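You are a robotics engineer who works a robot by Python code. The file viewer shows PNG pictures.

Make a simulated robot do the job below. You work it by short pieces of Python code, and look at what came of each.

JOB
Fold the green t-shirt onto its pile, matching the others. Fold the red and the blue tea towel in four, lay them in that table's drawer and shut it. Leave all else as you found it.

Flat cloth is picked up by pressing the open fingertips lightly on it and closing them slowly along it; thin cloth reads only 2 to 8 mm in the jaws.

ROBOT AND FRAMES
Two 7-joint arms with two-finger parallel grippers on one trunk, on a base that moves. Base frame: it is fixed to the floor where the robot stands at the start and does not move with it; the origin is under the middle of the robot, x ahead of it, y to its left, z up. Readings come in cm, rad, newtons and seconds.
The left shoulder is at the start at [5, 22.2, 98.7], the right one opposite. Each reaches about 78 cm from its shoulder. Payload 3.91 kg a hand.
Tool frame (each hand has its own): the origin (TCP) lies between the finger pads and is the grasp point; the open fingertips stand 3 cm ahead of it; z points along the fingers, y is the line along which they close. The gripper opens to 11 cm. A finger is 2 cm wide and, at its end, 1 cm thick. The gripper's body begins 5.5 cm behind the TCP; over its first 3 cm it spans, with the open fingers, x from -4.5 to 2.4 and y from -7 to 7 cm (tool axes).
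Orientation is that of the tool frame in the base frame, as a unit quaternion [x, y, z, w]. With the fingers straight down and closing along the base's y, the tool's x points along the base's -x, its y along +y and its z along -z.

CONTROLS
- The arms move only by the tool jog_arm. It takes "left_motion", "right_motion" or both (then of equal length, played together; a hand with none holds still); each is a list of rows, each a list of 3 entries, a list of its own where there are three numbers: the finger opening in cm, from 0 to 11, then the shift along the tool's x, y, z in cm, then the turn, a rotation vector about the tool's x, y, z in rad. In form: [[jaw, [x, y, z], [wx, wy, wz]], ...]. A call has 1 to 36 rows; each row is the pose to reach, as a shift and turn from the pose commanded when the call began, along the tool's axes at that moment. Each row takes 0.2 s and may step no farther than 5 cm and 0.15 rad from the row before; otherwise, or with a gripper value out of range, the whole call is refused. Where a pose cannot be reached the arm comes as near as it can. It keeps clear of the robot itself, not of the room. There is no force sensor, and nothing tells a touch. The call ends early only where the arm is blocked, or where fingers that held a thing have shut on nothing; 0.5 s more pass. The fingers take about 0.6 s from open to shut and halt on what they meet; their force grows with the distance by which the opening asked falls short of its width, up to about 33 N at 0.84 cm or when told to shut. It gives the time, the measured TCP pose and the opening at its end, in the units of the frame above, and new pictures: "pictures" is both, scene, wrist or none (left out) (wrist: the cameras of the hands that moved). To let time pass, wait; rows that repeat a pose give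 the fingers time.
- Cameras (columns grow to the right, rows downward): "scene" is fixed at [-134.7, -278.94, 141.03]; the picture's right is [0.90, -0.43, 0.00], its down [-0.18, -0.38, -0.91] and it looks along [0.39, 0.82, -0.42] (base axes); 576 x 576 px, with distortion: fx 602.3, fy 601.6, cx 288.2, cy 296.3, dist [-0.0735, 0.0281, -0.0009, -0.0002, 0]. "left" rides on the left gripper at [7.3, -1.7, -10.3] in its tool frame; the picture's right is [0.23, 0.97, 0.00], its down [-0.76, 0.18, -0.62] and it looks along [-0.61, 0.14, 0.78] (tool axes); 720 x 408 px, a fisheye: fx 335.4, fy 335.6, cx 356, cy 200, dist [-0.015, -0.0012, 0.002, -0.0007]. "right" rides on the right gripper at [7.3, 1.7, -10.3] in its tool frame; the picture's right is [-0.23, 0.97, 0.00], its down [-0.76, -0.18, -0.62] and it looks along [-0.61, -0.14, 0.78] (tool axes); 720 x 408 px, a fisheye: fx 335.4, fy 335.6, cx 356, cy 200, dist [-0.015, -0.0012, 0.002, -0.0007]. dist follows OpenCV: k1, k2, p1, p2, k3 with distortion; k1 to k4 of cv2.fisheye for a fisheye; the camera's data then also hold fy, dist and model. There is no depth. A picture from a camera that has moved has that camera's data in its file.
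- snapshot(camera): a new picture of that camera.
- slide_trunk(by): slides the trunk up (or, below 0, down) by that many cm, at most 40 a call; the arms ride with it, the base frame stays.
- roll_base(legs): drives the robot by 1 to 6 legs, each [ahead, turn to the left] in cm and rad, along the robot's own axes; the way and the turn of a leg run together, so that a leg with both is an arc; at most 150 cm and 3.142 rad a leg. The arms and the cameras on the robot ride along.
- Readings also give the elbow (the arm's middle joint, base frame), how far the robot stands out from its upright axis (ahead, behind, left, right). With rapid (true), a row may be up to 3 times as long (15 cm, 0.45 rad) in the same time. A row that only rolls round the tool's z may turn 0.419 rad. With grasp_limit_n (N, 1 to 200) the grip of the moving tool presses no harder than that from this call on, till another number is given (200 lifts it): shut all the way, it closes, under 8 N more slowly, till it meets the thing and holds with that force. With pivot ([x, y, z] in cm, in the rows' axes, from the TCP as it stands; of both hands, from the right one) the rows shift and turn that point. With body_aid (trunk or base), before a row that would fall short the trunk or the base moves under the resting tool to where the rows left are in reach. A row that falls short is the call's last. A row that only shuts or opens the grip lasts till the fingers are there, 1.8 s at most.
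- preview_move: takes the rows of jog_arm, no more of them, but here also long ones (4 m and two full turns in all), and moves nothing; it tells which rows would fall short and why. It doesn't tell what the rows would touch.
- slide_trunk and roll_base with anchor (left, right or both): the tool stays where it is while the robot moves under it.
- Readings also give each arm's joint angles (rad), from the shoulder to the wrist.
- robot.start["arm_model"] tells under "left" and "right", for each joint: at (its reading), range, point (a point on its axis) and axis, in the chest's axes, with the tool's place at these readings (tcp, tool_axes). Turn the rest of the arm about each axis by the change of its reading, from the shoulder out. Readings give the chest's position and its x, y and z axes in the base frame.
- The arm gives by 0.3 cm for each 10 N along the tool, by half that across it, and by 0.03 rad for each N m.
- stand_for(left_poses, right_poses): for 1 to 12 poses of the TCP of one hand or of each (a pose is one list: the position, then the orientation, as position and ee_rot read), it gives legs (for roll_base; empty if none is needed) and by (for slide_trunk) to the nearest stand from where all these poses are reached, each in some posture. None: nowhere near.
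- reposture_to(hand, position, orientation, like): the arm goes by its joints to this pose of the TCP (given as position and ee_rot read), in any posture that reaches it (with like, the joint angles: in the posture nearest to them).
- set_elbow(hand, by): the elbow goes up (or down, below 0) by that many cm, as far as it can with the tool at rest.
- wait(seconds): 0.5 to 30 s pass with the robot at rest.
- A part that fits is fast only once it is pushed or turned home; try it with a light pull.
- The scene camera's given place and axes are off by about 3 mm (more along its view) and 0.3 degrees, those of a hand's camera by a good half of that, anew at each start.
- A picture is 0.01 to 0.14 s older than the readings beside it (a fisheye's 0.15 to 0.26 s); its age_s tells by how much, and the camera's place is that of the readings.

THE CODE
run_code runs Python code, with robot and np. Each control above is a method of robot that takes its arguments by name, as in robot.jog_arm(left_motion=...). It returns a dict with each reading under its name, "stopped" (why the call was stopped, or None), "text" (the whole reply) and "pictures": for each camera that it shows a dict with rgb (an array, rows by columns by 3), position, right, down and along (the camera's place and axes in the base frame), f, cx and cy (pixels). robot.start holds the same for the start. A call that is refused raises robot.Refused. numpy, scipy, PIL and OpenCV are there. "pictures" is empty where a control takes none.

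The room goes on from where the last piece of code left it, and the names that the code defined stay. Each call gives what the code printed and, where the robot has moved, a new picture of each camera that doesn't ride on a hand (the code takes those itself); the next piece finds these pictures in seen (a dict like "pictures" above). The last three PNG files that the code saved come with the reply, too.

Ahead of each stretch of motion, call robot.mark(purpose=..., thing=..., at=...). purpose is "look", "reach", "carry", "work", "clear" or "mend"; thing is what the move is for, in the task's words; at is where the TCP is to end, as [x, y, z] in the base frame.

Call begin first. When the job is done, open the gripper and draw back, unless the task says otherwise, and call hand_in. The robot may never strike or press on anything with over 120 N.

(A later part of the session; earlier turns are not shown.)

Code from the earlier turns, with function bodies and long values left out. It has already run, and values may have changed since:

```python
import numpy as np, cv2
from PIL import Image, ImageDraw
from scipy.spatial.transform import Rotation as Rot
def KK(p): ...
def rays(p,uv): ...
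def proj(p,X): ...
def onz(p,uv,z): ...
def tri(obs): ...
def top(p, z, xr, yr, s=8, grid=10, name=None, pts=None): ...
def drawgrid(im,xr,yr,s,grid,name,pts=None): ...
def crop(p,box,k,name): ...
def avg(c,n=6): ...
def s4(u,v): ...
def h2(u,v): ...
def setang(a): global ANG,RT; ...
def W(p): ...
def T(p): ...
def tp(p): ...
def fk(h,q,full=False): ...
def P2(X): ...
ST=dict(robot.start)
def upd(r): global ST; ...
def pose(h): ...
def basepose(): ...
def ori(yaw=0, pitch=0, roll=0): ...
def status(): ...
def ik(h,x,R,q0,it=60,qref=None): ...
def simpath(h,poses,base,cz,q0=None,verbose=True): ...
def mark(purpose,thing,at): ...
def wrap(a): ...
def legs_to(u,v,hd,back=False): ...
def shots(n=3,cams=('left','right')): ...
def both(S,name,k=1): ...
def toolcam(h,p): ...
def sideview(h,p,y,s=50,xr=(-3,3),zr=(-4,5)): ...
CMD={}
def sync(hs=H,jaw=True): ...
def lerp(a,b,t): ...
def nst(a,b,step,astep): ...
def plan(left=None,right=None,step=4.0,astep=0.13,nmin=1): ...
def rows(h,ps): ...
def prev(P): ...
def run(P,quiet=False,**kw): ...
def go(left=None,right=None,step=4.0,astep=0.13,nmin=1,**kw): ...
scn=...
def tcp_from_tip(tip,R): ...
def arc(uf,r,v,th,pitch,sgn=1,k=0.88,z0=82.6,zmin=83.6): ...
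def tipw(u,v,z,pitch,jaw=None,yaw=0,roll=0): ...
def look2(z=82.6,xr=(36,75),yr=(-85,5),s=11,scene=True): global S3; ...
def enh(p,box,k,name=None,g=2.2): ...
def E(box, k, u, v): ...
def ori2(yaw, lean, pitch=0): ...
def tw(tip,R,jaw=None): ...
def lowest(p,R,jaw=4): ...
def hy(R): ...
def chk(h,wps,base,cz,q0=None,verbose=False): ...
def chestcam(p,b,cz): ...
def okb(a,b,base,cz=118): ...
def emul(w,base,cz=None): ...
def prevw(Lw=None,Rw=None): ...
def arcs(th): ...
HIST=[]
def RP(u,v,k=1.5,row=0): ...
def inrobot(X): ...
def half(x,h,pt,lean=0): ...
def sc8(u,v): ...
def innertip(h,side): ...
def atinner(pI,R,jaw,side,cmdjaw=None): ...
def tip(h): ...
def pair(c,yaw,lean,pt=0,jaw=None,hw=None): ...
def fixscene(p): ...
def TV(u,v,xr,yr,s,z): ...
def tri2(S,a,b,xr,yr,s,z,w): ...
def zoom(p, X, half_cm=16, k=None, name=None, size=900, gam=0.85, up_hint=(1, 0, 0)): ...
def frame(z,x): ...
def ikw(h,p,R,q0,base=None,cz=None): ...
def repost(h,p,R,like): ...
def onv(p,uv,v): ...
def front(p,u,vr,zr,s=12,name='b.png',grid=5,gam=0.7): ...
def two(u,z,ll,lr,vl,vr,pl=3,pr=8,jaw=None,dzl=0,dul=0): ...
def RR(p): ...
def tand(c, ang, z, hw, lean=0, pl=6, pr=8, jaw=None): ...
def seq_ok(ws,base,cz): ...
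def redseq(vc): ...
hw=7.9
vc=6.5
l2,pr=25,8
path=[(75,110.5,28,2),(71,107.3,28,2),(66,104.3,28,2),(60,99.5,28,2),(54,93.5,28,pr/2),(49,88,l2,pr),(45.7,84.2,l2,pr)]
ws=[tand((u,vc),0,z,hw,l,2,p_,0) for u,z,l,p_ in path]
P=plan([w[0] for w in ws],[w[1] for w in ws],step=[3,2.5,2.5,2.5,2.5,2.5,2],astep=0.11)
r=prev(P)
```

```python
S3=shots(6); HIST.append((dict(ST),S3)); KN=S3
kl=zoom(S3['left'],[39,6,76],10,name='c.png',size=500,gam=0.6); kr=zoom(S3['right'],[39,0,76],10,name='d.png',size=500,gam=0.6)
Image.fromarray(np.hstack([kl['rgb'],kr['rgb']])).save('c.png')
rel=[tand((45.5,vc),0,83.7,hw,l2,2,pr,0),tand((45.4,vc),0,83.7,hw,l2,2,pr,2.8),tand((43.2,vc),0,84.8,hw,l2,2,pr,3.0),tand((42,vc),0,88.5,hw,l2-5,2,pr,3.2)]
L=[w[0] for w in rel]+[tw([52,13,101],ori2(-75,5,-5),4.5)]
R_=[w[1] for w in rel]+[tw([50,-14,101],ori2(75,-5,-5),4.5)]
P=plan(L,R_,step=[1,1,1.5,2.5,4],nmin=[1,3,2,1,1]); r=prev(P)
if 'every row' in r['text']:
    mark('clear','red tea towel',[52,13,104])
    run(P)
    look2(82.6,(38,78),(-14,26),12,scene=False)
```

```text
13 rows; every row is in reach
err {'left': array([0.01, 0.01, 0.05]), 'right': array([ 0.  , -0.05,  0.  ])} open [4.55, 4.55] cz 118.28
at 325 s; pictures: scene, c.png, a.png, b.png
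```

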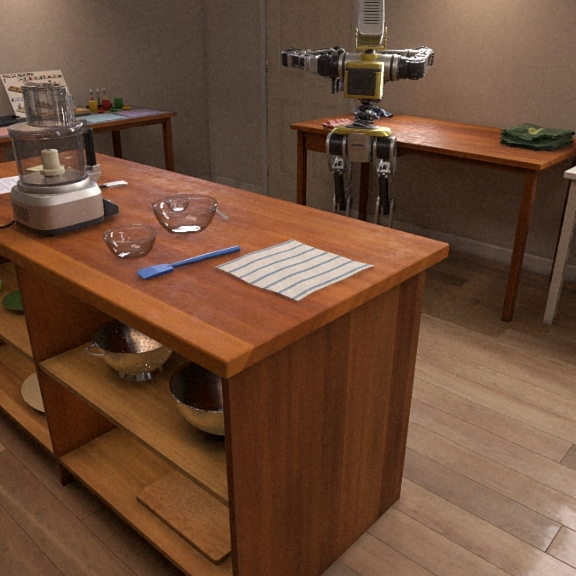

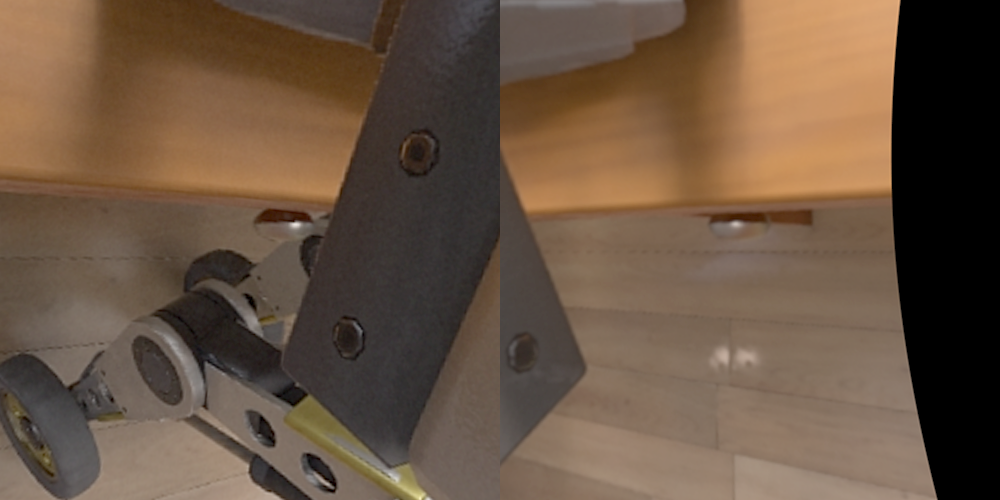

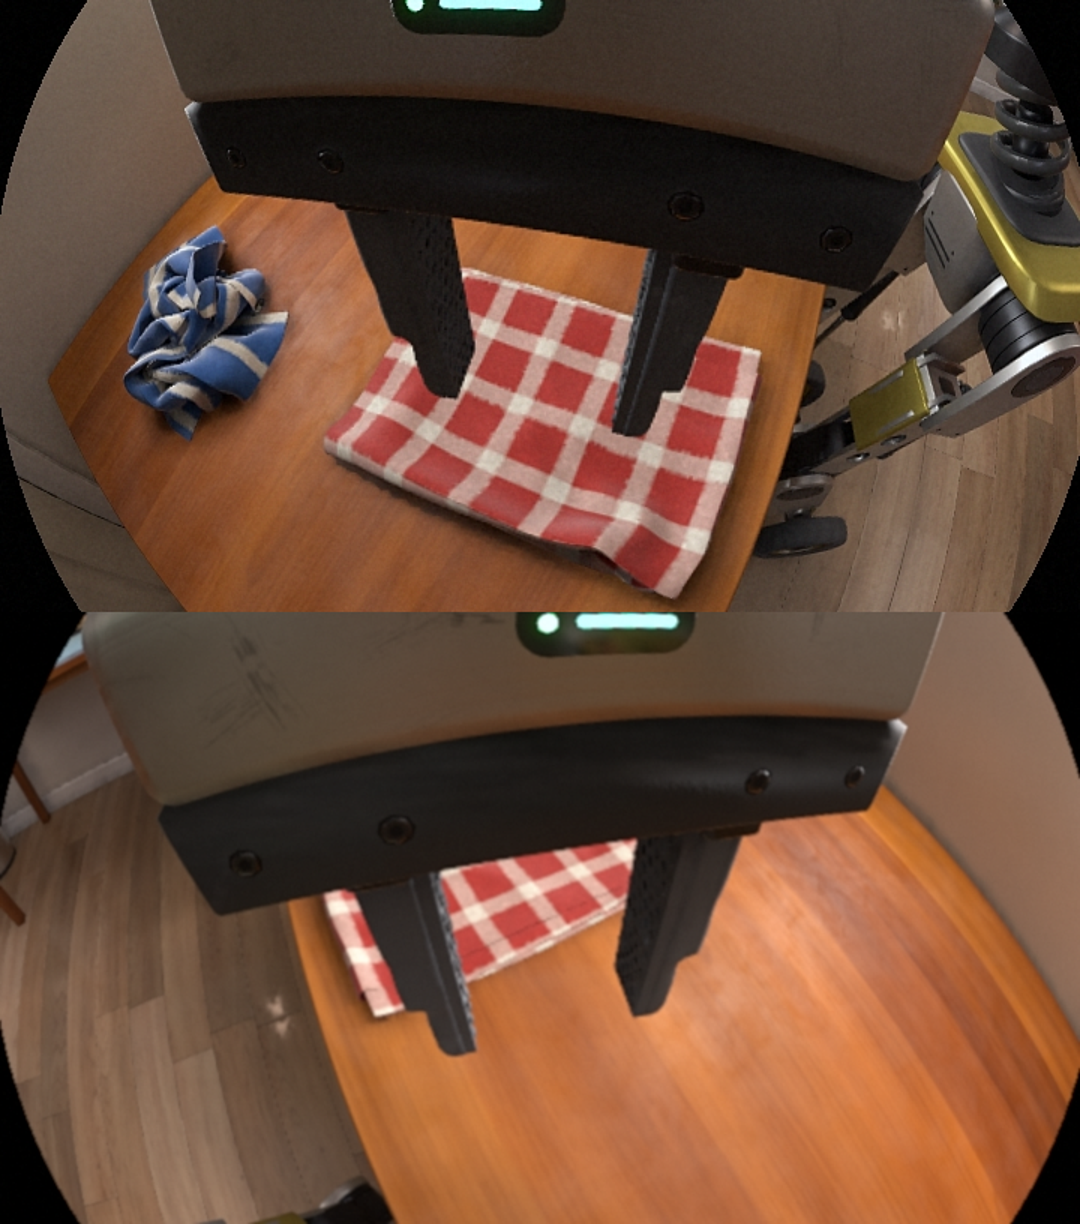

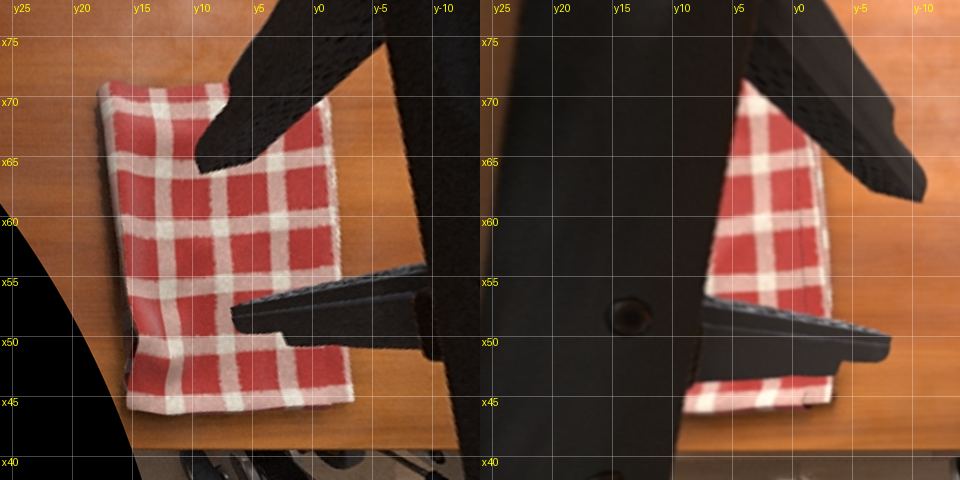

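```python
print('knob',tri([(kl,(284,225)),(kr,(238,228))]))
S3=shots(8); HIST.append((dict(ST),S3))
z1=zoom(S3['left'],[90,16,84],17,name='a.png',size=900,gam=0.75)
z2=zoom(HIST[-3][1]['left'],[90,16,84],17,name='b.png',size=900,gam=0.75)
z3=zoom(HIST[-3][1]['right'],[90,16,84],17,name='c.png',size=900,gam=0.75)
print(z1['position'],z2['position'],z3['position'])
```

```text
knob (array([40.08,  1.93, 73.66]), [0.11, 0.11])
[ 47.74  18.17 114.72] [ 61.19  21.61 123.54] [ 61.05  -9.53 123.5 ]
at 325 s; pictures: a.png, b.png, c.png
```

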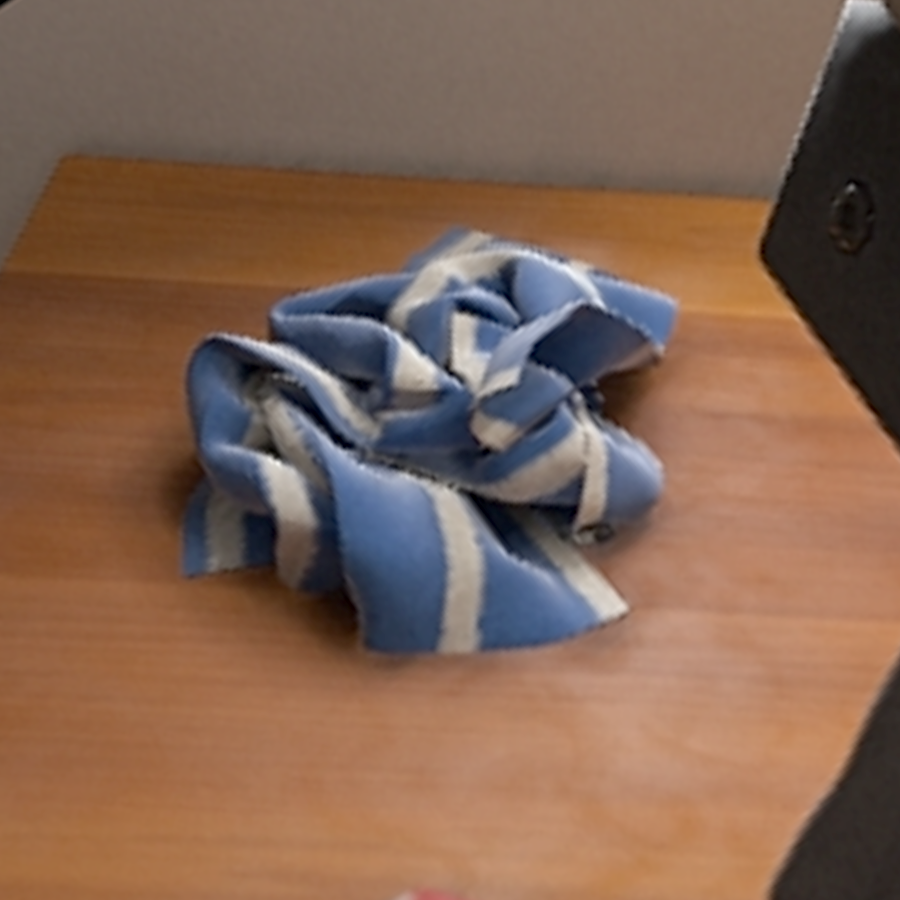

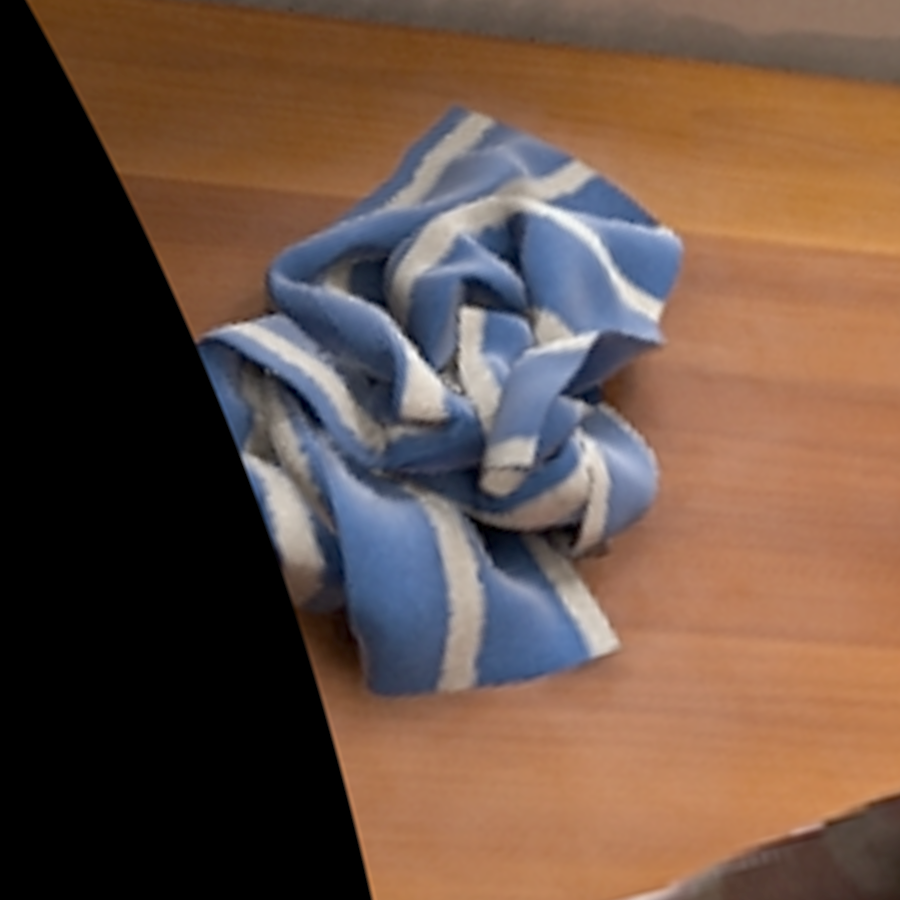

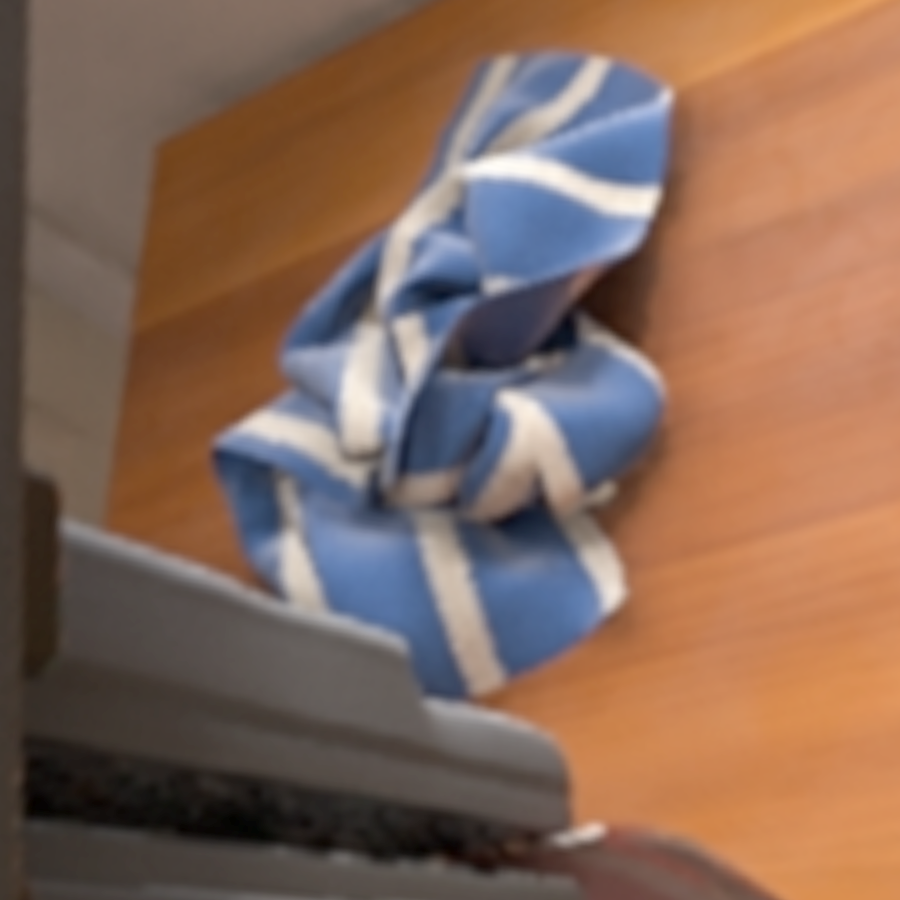

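```python
A=tri([(z1,(627,610)),(z2,(620,648)),(z3,(626,595))]); print('A',A)
print('e1',tri([(z1,(460,652)),(z2,(457,691)),(z3,(487,690))]))
print('e2',onz(z2,(570,555),82.4),onz(z1,(577,540),82.4),onz(z1,(183,576),82.4))
def layseq(du,vl,vr):
    return [two(u+du,z,l,l,vl,vr) for u,z,l in [(50.5,116.6,15),(55,114.3,15),(61,110,20),(68,104.3,25),(74,98.8,30),(64,94,30),(54.8,84.5,33)]]
for hd in (-3,-8,-13,-18):
    b=[24.5,-27.1,hd]
    print(hd,'clip',chk('left',[tw([83.5,11,95],ori2(-25,4,12)),tw([83.5,11,82.2],ori2(-25,4,12))],b,118),'lay',seq_ok(layseq(7,-10,-61),b,118))
```

```text
A (array([82.76,  9.73, 82.83]), [0.12, 0.07, 0.06])
e1 (array([80.82, 15.52, 82.38]), [0.03, 0.04, 0.07])
e2 [[86.72 11.18 82.4 ]] [[87.   11.18 82.4 ]] [[83.87 25.13 82.4 ]]
-3 clip (array([ 1.27,  0.88, -1.56,  1.03,  1.5 , -1.06, -0.22]), np.float64(0.0)) lay [[0.0, 1.8, 2.41, 0.84, 1.81, 0.48], [0.0, 1.57, 2.2, 1.05, 1.88, 1.12]]
-8 clip (array([ 1.26,  1.04, -1.59,  1.14,  1.51, -1.03, -0.18]), np.float64(0.0)) lay [[0.0, 1.89, 2.46, 0.98, 1.85, 0.45], [0.0, 1.47, 2.14, 0.89, 1.85, 1.15]]
-13 clip (array([ 1.26,  1.19, -1.64,  1.24,  1.54, -0.98, -0.15]), np.float64(0.0)) lay [[1.7, 1.97, 2.49, 1.12, 1.9, 0.43], [0.0, 1.37, 2.08, 0.74, 1.82, 1.2]]
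-18 clip (array([ 1.28,  1.34, -1.7 ,  1.31,  1.57, -0.93, -0.14]), np.float64(0.0)) lay [[5.1, 2.04, 2.49, 1.27, 1.96, 0.42], [0.0, 1.25, 2.02, 0.58, 1.79, 1.26]]
at 325 s; pictures: none, as the robot has not moved
```

```python
mark('reach','blue tea towel',[82,9.5,91])
r=upd(robot.roll_base(legs=[[0,-0.55]],anchor='left')); print(r['stopped']); sync(); status()
A=np.array([82.76,9.73,82.13]); d=np.array([np.cos(np.radians(64)),np.sin(np.radians(64)),0])
RA=ori2(-26,4,8)
L=[tw([72,11,99],ori2(-40,4,8),4.6),tw(A+0.9*d+[0,0,5.5],RA,4.6)]
P=plan(L,None,step=[4,3]); r=prev(P)
if 'every row' in r['text']:
    run(P)
    S3=shots(5,('left',)); both(S3,'a.png',1.5)
    top(S3['left'],82.4,(75,95),(0,22),40,grid=2,name='b.png')
```

```text
None
t 329.8 base [ 24.71 -27.57  -7.89] chest z 118.28 stopped None
left [ 51.68  12.82 103.9 ] z-axis [ 0.06  0.1  -0.99] y-axis [0.96 0.26 0.09] open 4.55 q [ 1.71  2.04 -1.47  2.4   1.57 -1.76 -0.82] elb [ 24.87  22.93 116.9 ]
right [ 53.15 -28.77 103.88] z-axis [-0.   -0.12 -0.99] y-axis [-0.69  0.72 -0.08] open 4.55 q [ 1.68  0.11 -1.5   1.97  1.72 -1.72  0.97] elb [ 55.71 -55.22 121.6 ]
12 rows; every row is in reach
err {'left': array([ 0.01,  0.01, -0.02])} open [4.55] cz 118.31
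at 333 s; pictures: scene, a.png, b.png
```

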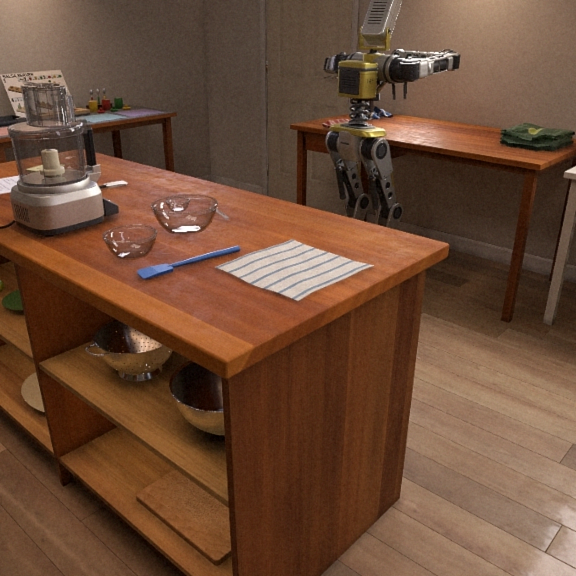

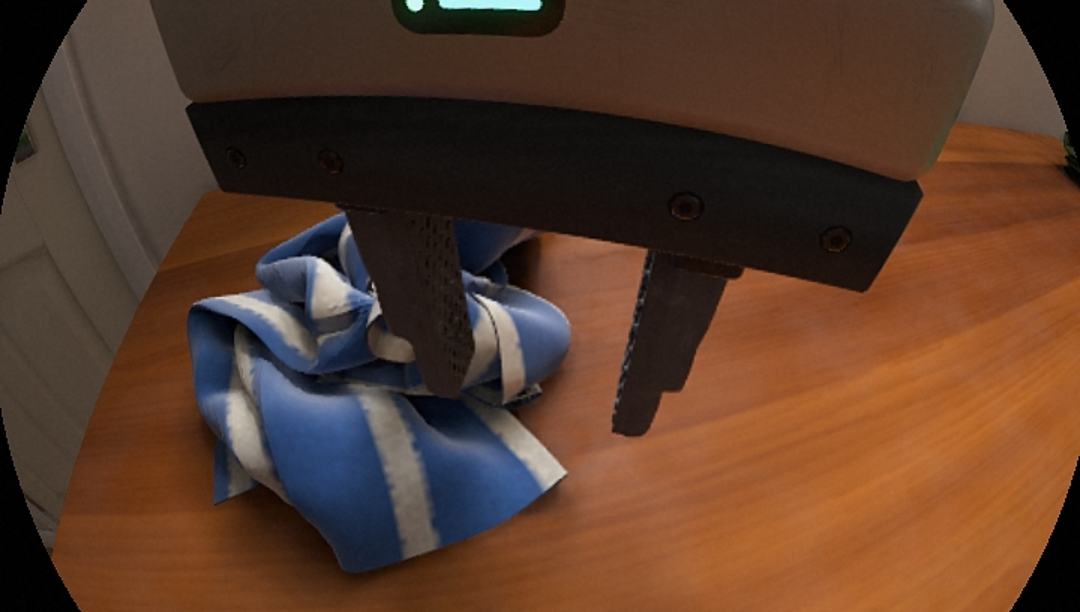

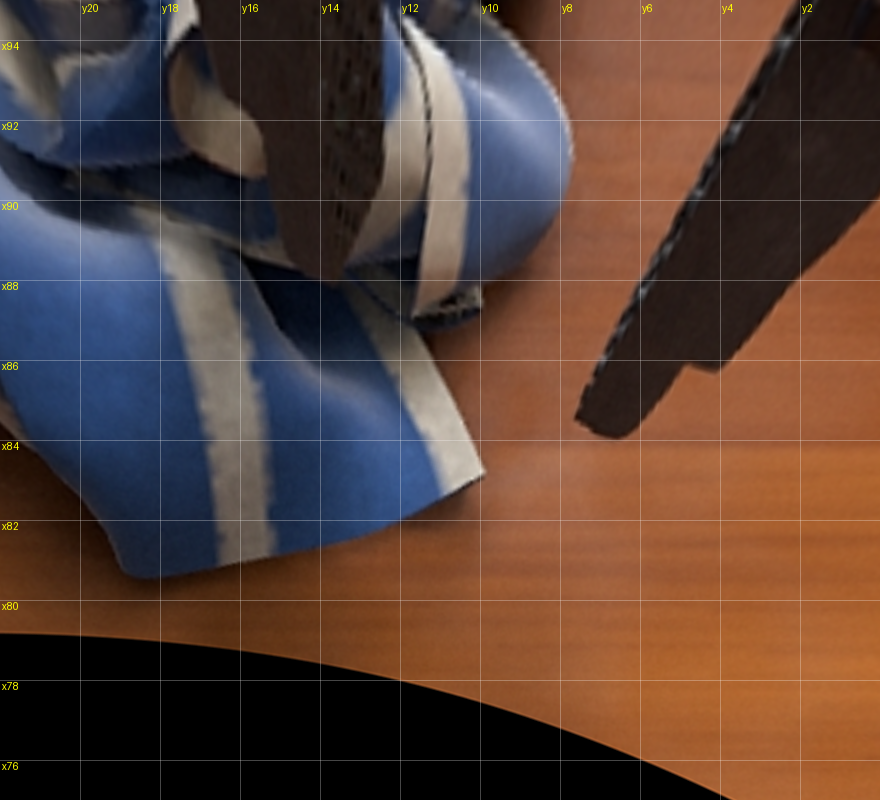

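```python
A=np.array([82.85,9.8,0]); d=np.array([np.cos(np.radians(66)),np.sin(np.radians(66)),0])
RA=ori2(-24,2.5,6)
pI=A+3.0*d
mark('reach','blue tea towel',[83.8,12.4,85])
L=[atinner(pI+[0,0,83.4],RA,4.4,1),atinner(pI+[0,0,82.17],RA,4.4,1)]
for k in range(1,9):
    j=4.4*(1-k/8); L.append(atinner(pI+[0,0,82.17-0.12*k/8],RA,j,1))
L.append(L[-1])
P=plan(L,None,step=[2.5,0.8]+[1]*9); run(P)
go([tw(pI+[0,0,88],RA,0)],None,step=2.5)
S3=shots(3,('left',)); both(S3,'a.png',1.5)
```

```text
err {'left': array([ 0.02, -0.03,  0.27])} open [0.18] cz 118.37
err {'left': array([ 0.  , -0.01,  0.07])} open [0.18] cz 118.37
at 337 s; pictures: scene, a.png
```

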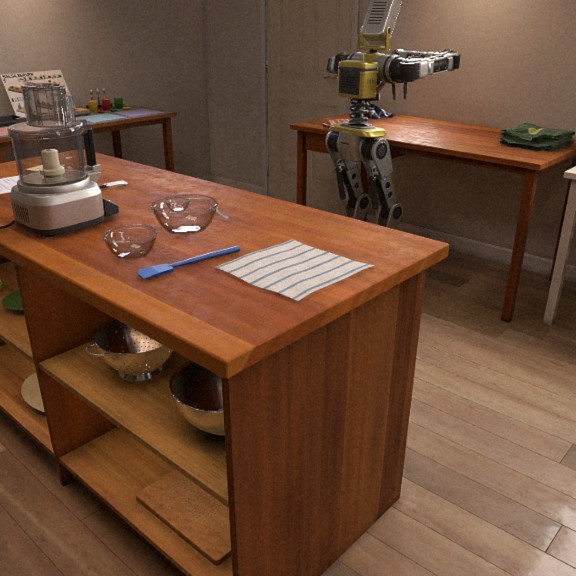

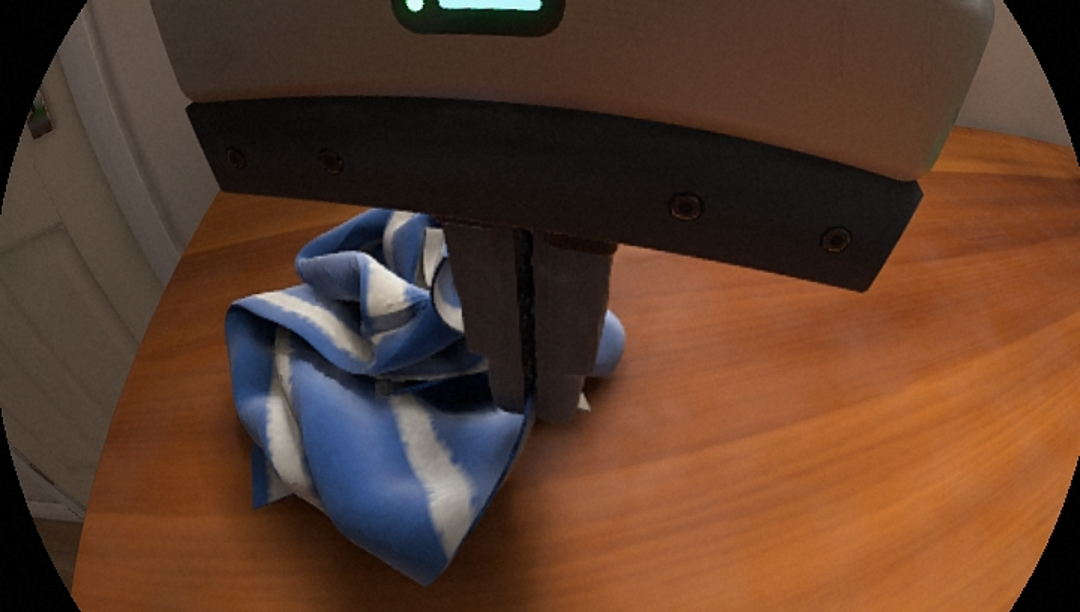

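```python
S3=shots(8,('left',)); z=zoom(S3['left'],tip('left'),3.5,name='a.png',size=800,gam=0.55)
```

```text
at 337 s; pictures: a.png
```

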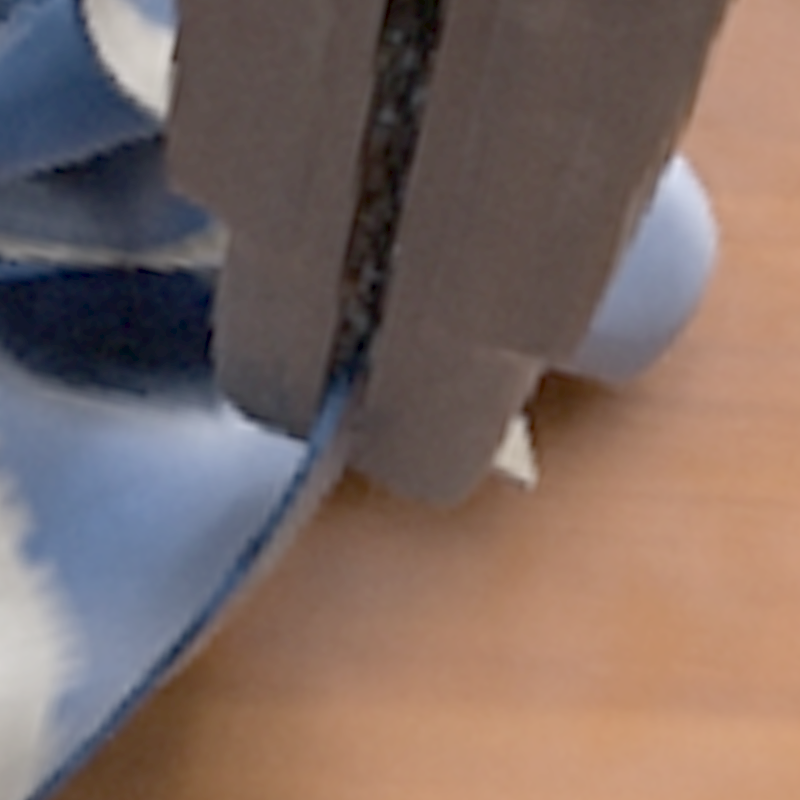

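```python
def hor(a,dz=-0.1): return frame([np.cos(np.radians(a)),np.sin(np.radians(a)),dz],[1,0,0])
p0,R0r,_=CMD['right']
Rv=hor(68)
mid=lambda t:lerp((p0,R0r,4.5),(np.array([72,-43,111.]),Rv,5.5),t)
L=[tw([85.5,13,102],ori2(-28,0,14),0),tw([85,11,120],ori2(-35,0,28),0),tw([80,2,138],ori2(-46,0,43),0),tw([74,-8,147],ori2(-53,0,50),0),tw([69,-11,149],ori2(-55,0,50),0)]
R_=[mid(0.2),mid(0.45),mid(0.72),mid(0.9),mid(1)]
P=plan(L,R_,step=[3,3.5,3.5,3,2.5]); r=prev(P)
```

```text
25 rows; every row is in reach
at 337 s; pictures: scene
```

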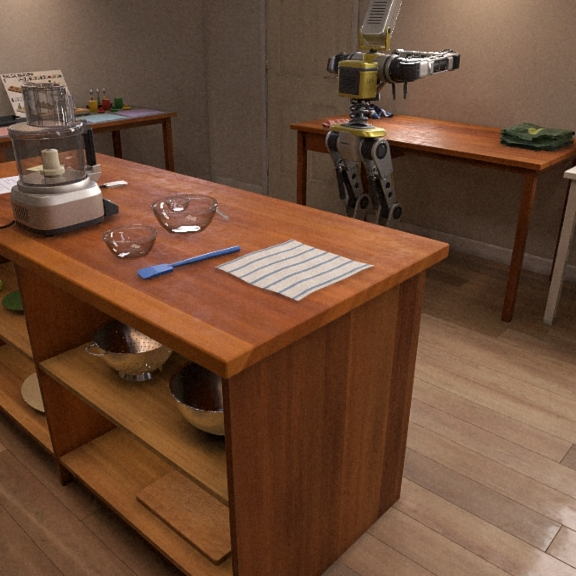

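```python
mark('work','blue tea towel',[68,-10,151])
run(P)
S3=shots(4); HIST.append((dict(ST),S3)); both(S3,'a.png',1.3)
zA=zoom(S3['right'],[69,-11,108],30,name='b.png',size=1000,up_hint=(0,0,1),gam=0.7)
p=scn('s.png',(320,0,460,140),7)
```

```text
err {'left': array([-0.11,  0.04, -0.03]), 'right': array([-0.05, -0.05, -0.01])} open [0.18, 5.45] cz 118.27
at 349 s; pictures: scene, a.png, b.png, s.png
```

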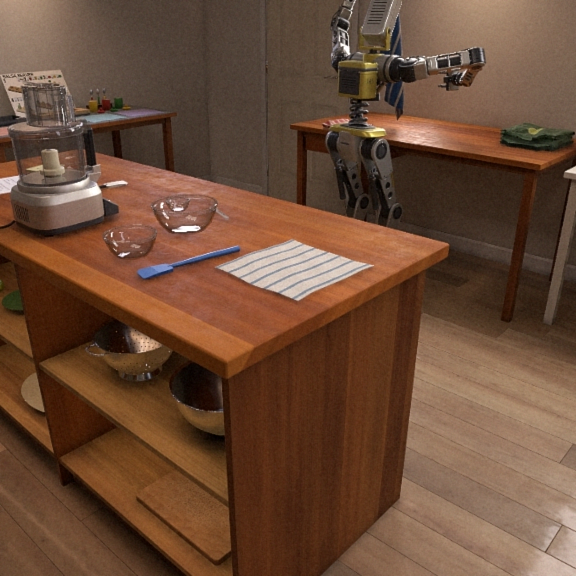

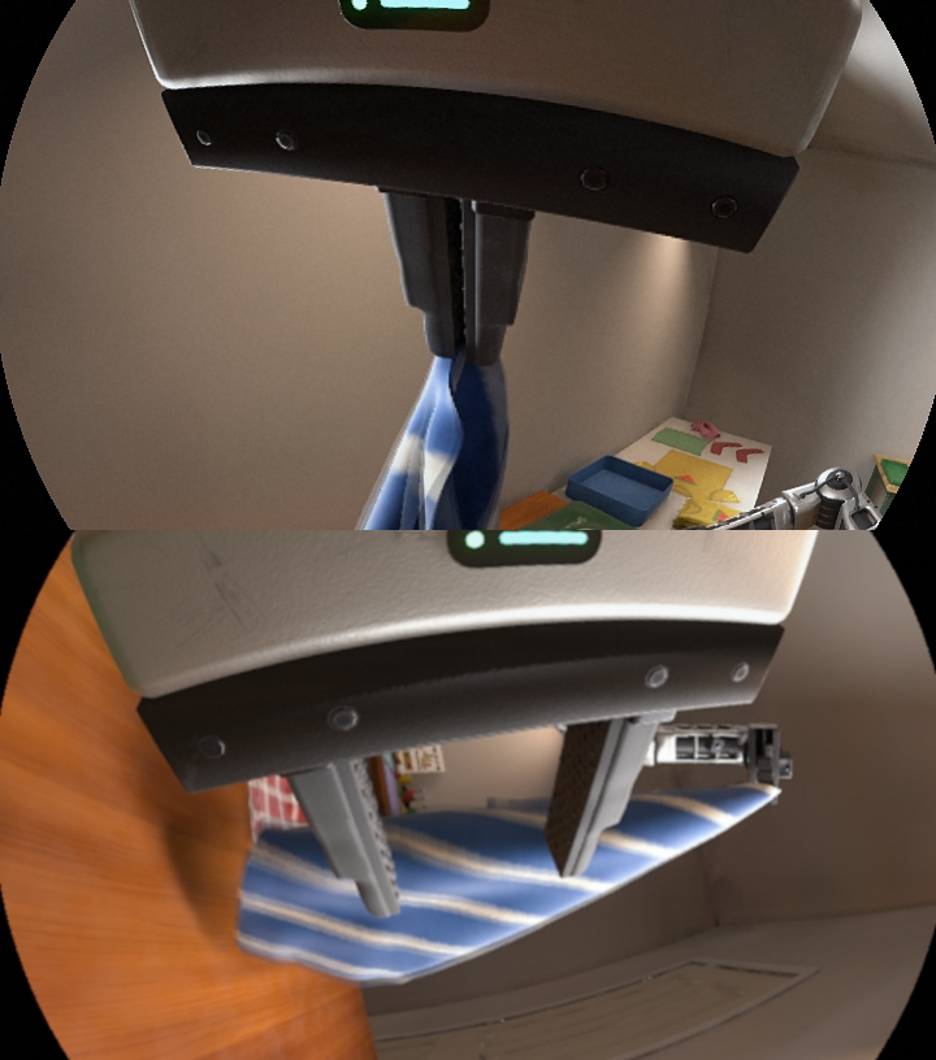

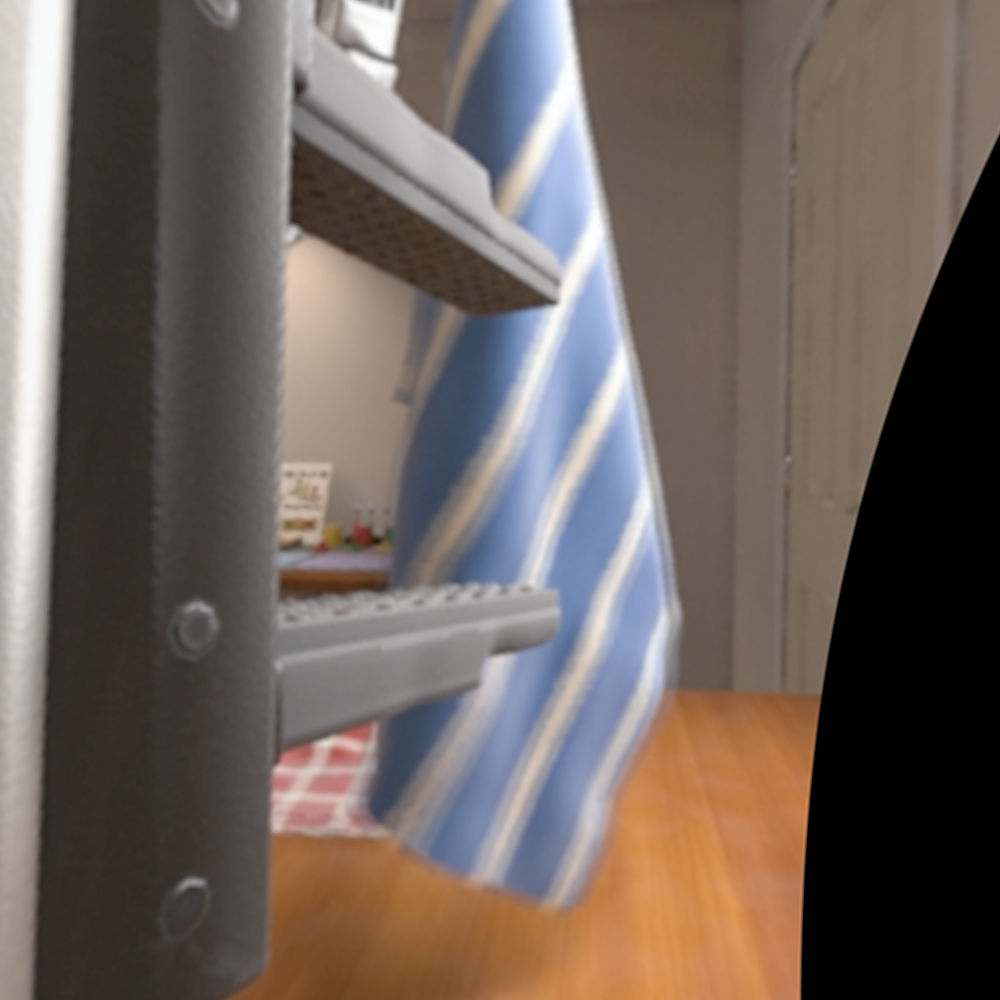

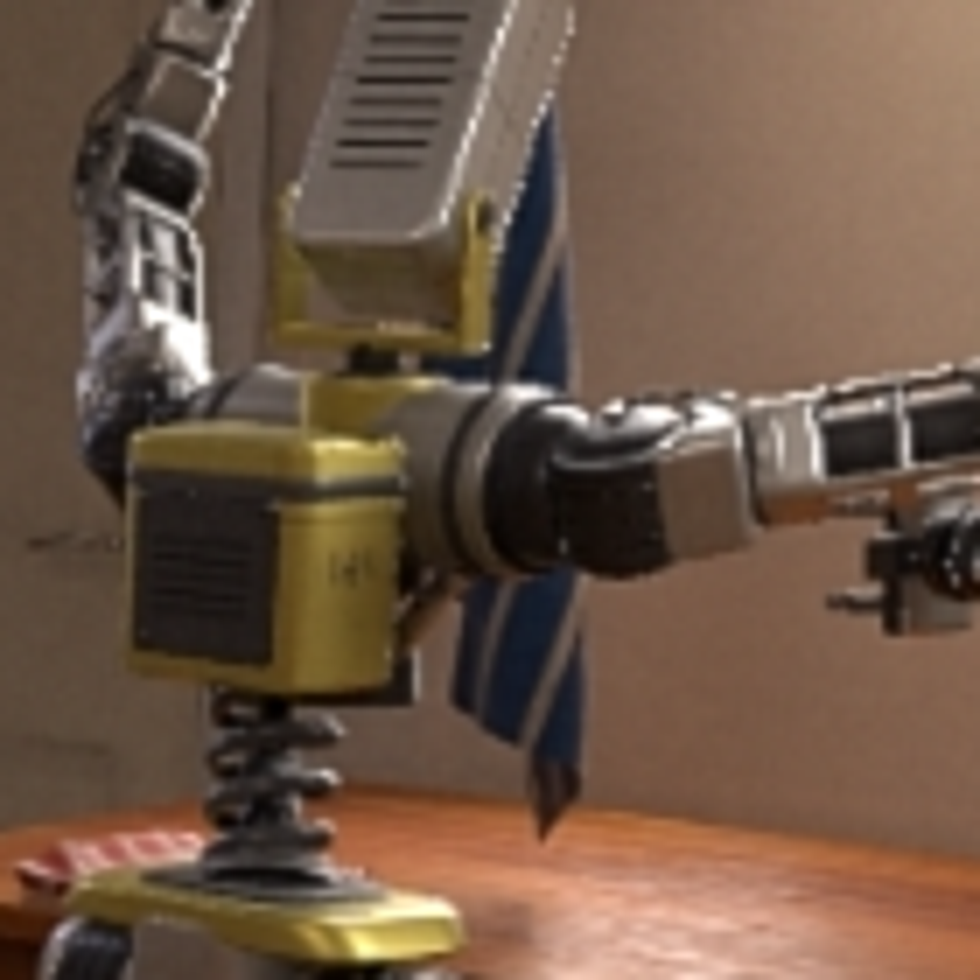

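```python
import time; time.sleep(2)
S3=shots(6); HIST.append((dict(ST),S3)); both(S3,'a.png',1.3)
zA=zoom(S3['right'],[69,-11,108],30,name='b.png',size=1000,up_hint=(0,0,1),gam=0.7)
p=scn('s.png',(320,0,460,140),7); SC=tp(fixscene(p)) if False else p
```

```text
at 349 s; pictures: a.png, b.png, s.png
```

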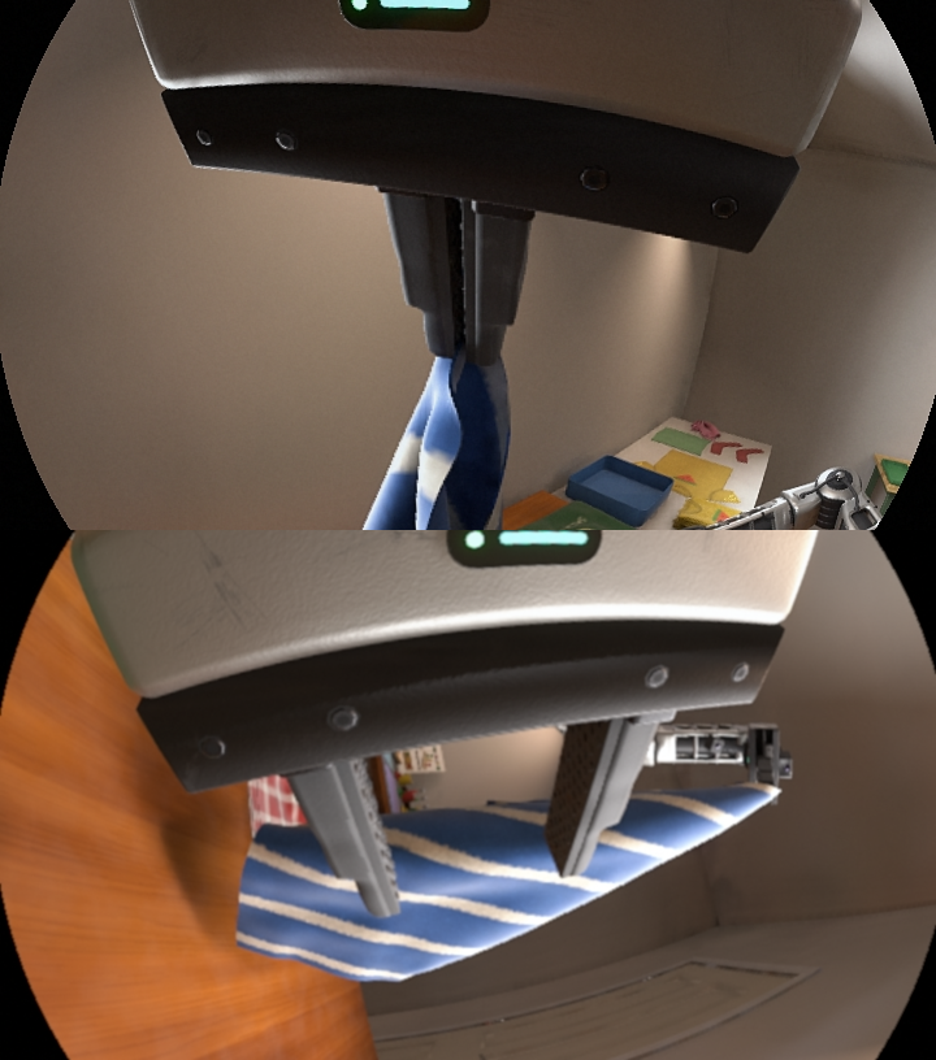

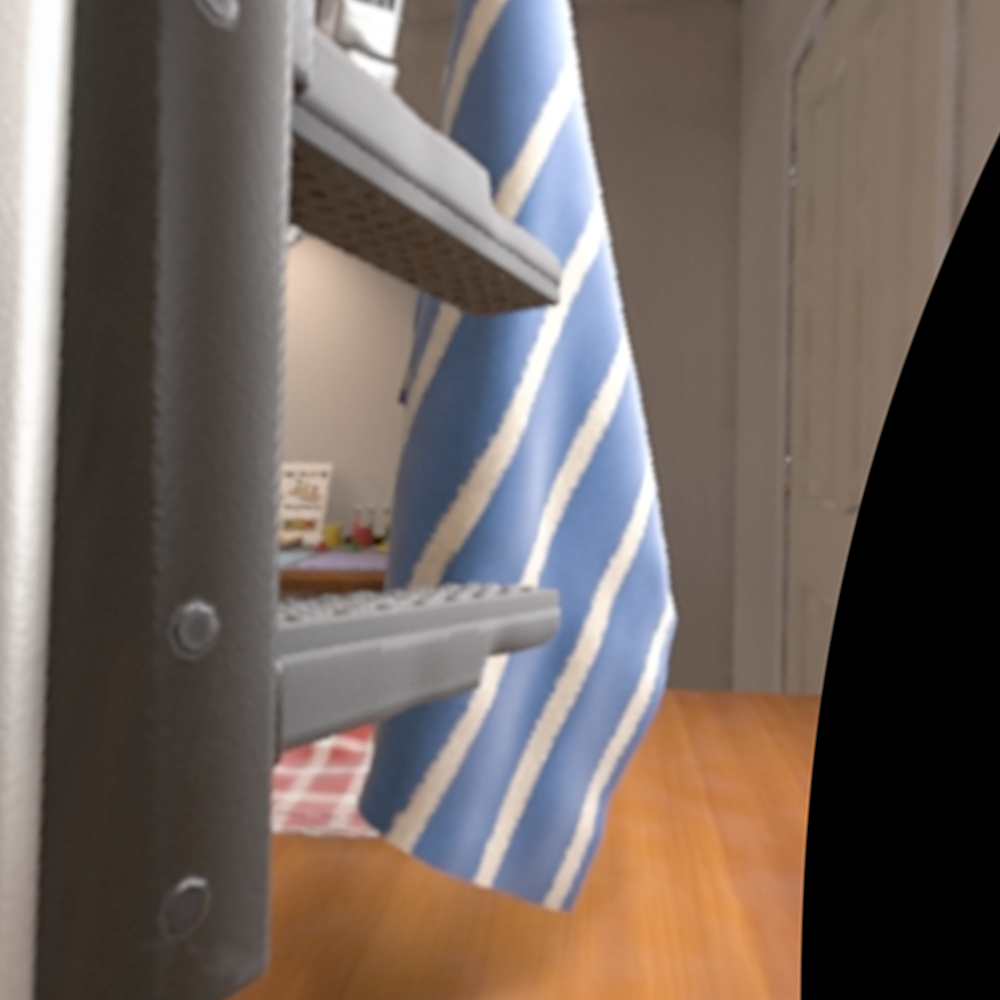

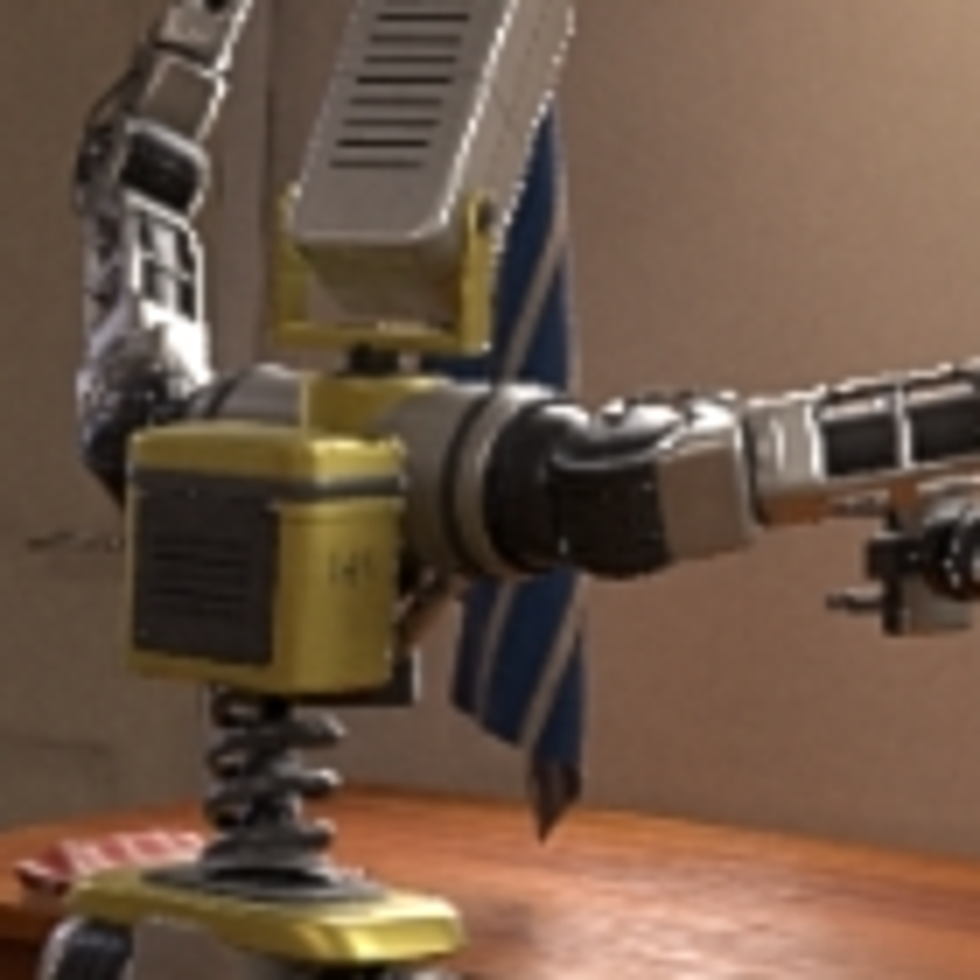

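```python
pl,Rl,_=CMD['left']; tl=pl+Rl[:,2]*2.9
def rollz(R,a): return R@Rot.from_euler('z',a,degrees=True).as_matrix()
Rn=rollz(Rl,-120)   # tool z points down: negative roll = counter-clockwise from above
print('y axis',Rl[:,1],'->',Rn[:,1],'x',Rn[:,0])
L=[tw(tl,rollz(Rl,-60),0),tw(tl,Rn,0)]
R_=[(np.array([66,-42,108.]),hor(63),7),(np.array([60,-41,105.]),hor(58),8)]
P=plan(L,R_,astep=0.13); r=prev(P); print(ST['left_joint angles'])
if 'every row' in r['text']:
    mark('reach','blue tea towel',[60,-41,105])
    run(P); time.sleep(3)
```

```text
y axis [0.82 0.57 0.  ] -> [-0.73  0.17 -0.66] x [-0.53 -0.76  0.38]
18 rows; every row is in reach
[2.424, 0.712, -1.159, 1.038, 1.997, -1.833, -0.066]
err {'left': array([-0.02, -0.03, -0.02]), 'right': array([ 0.02, -0.04,  0.  ])} open [0.18, 7.87] cz 118.3
at 353 s; pictures: scene
```

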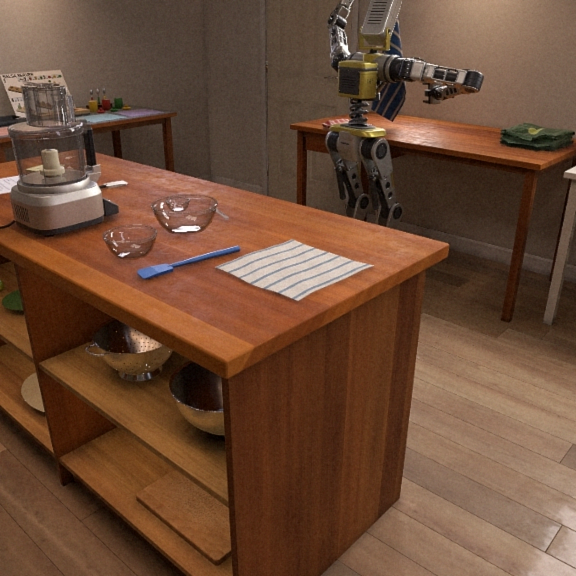

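```python
S3=shots(6); HIST.append((dict(ST),S3)); both(S3,'a.png',1.3)
zA=zoom(S3['right'],[69,-11,108],30,name='b.png',size=1000,up_hint=(0,0,1),gam=0.7)
p=scn('s.png',(320,0,460,140),7)
```

```text
at 362 s; pictures: a.png, b.png, s.png
```

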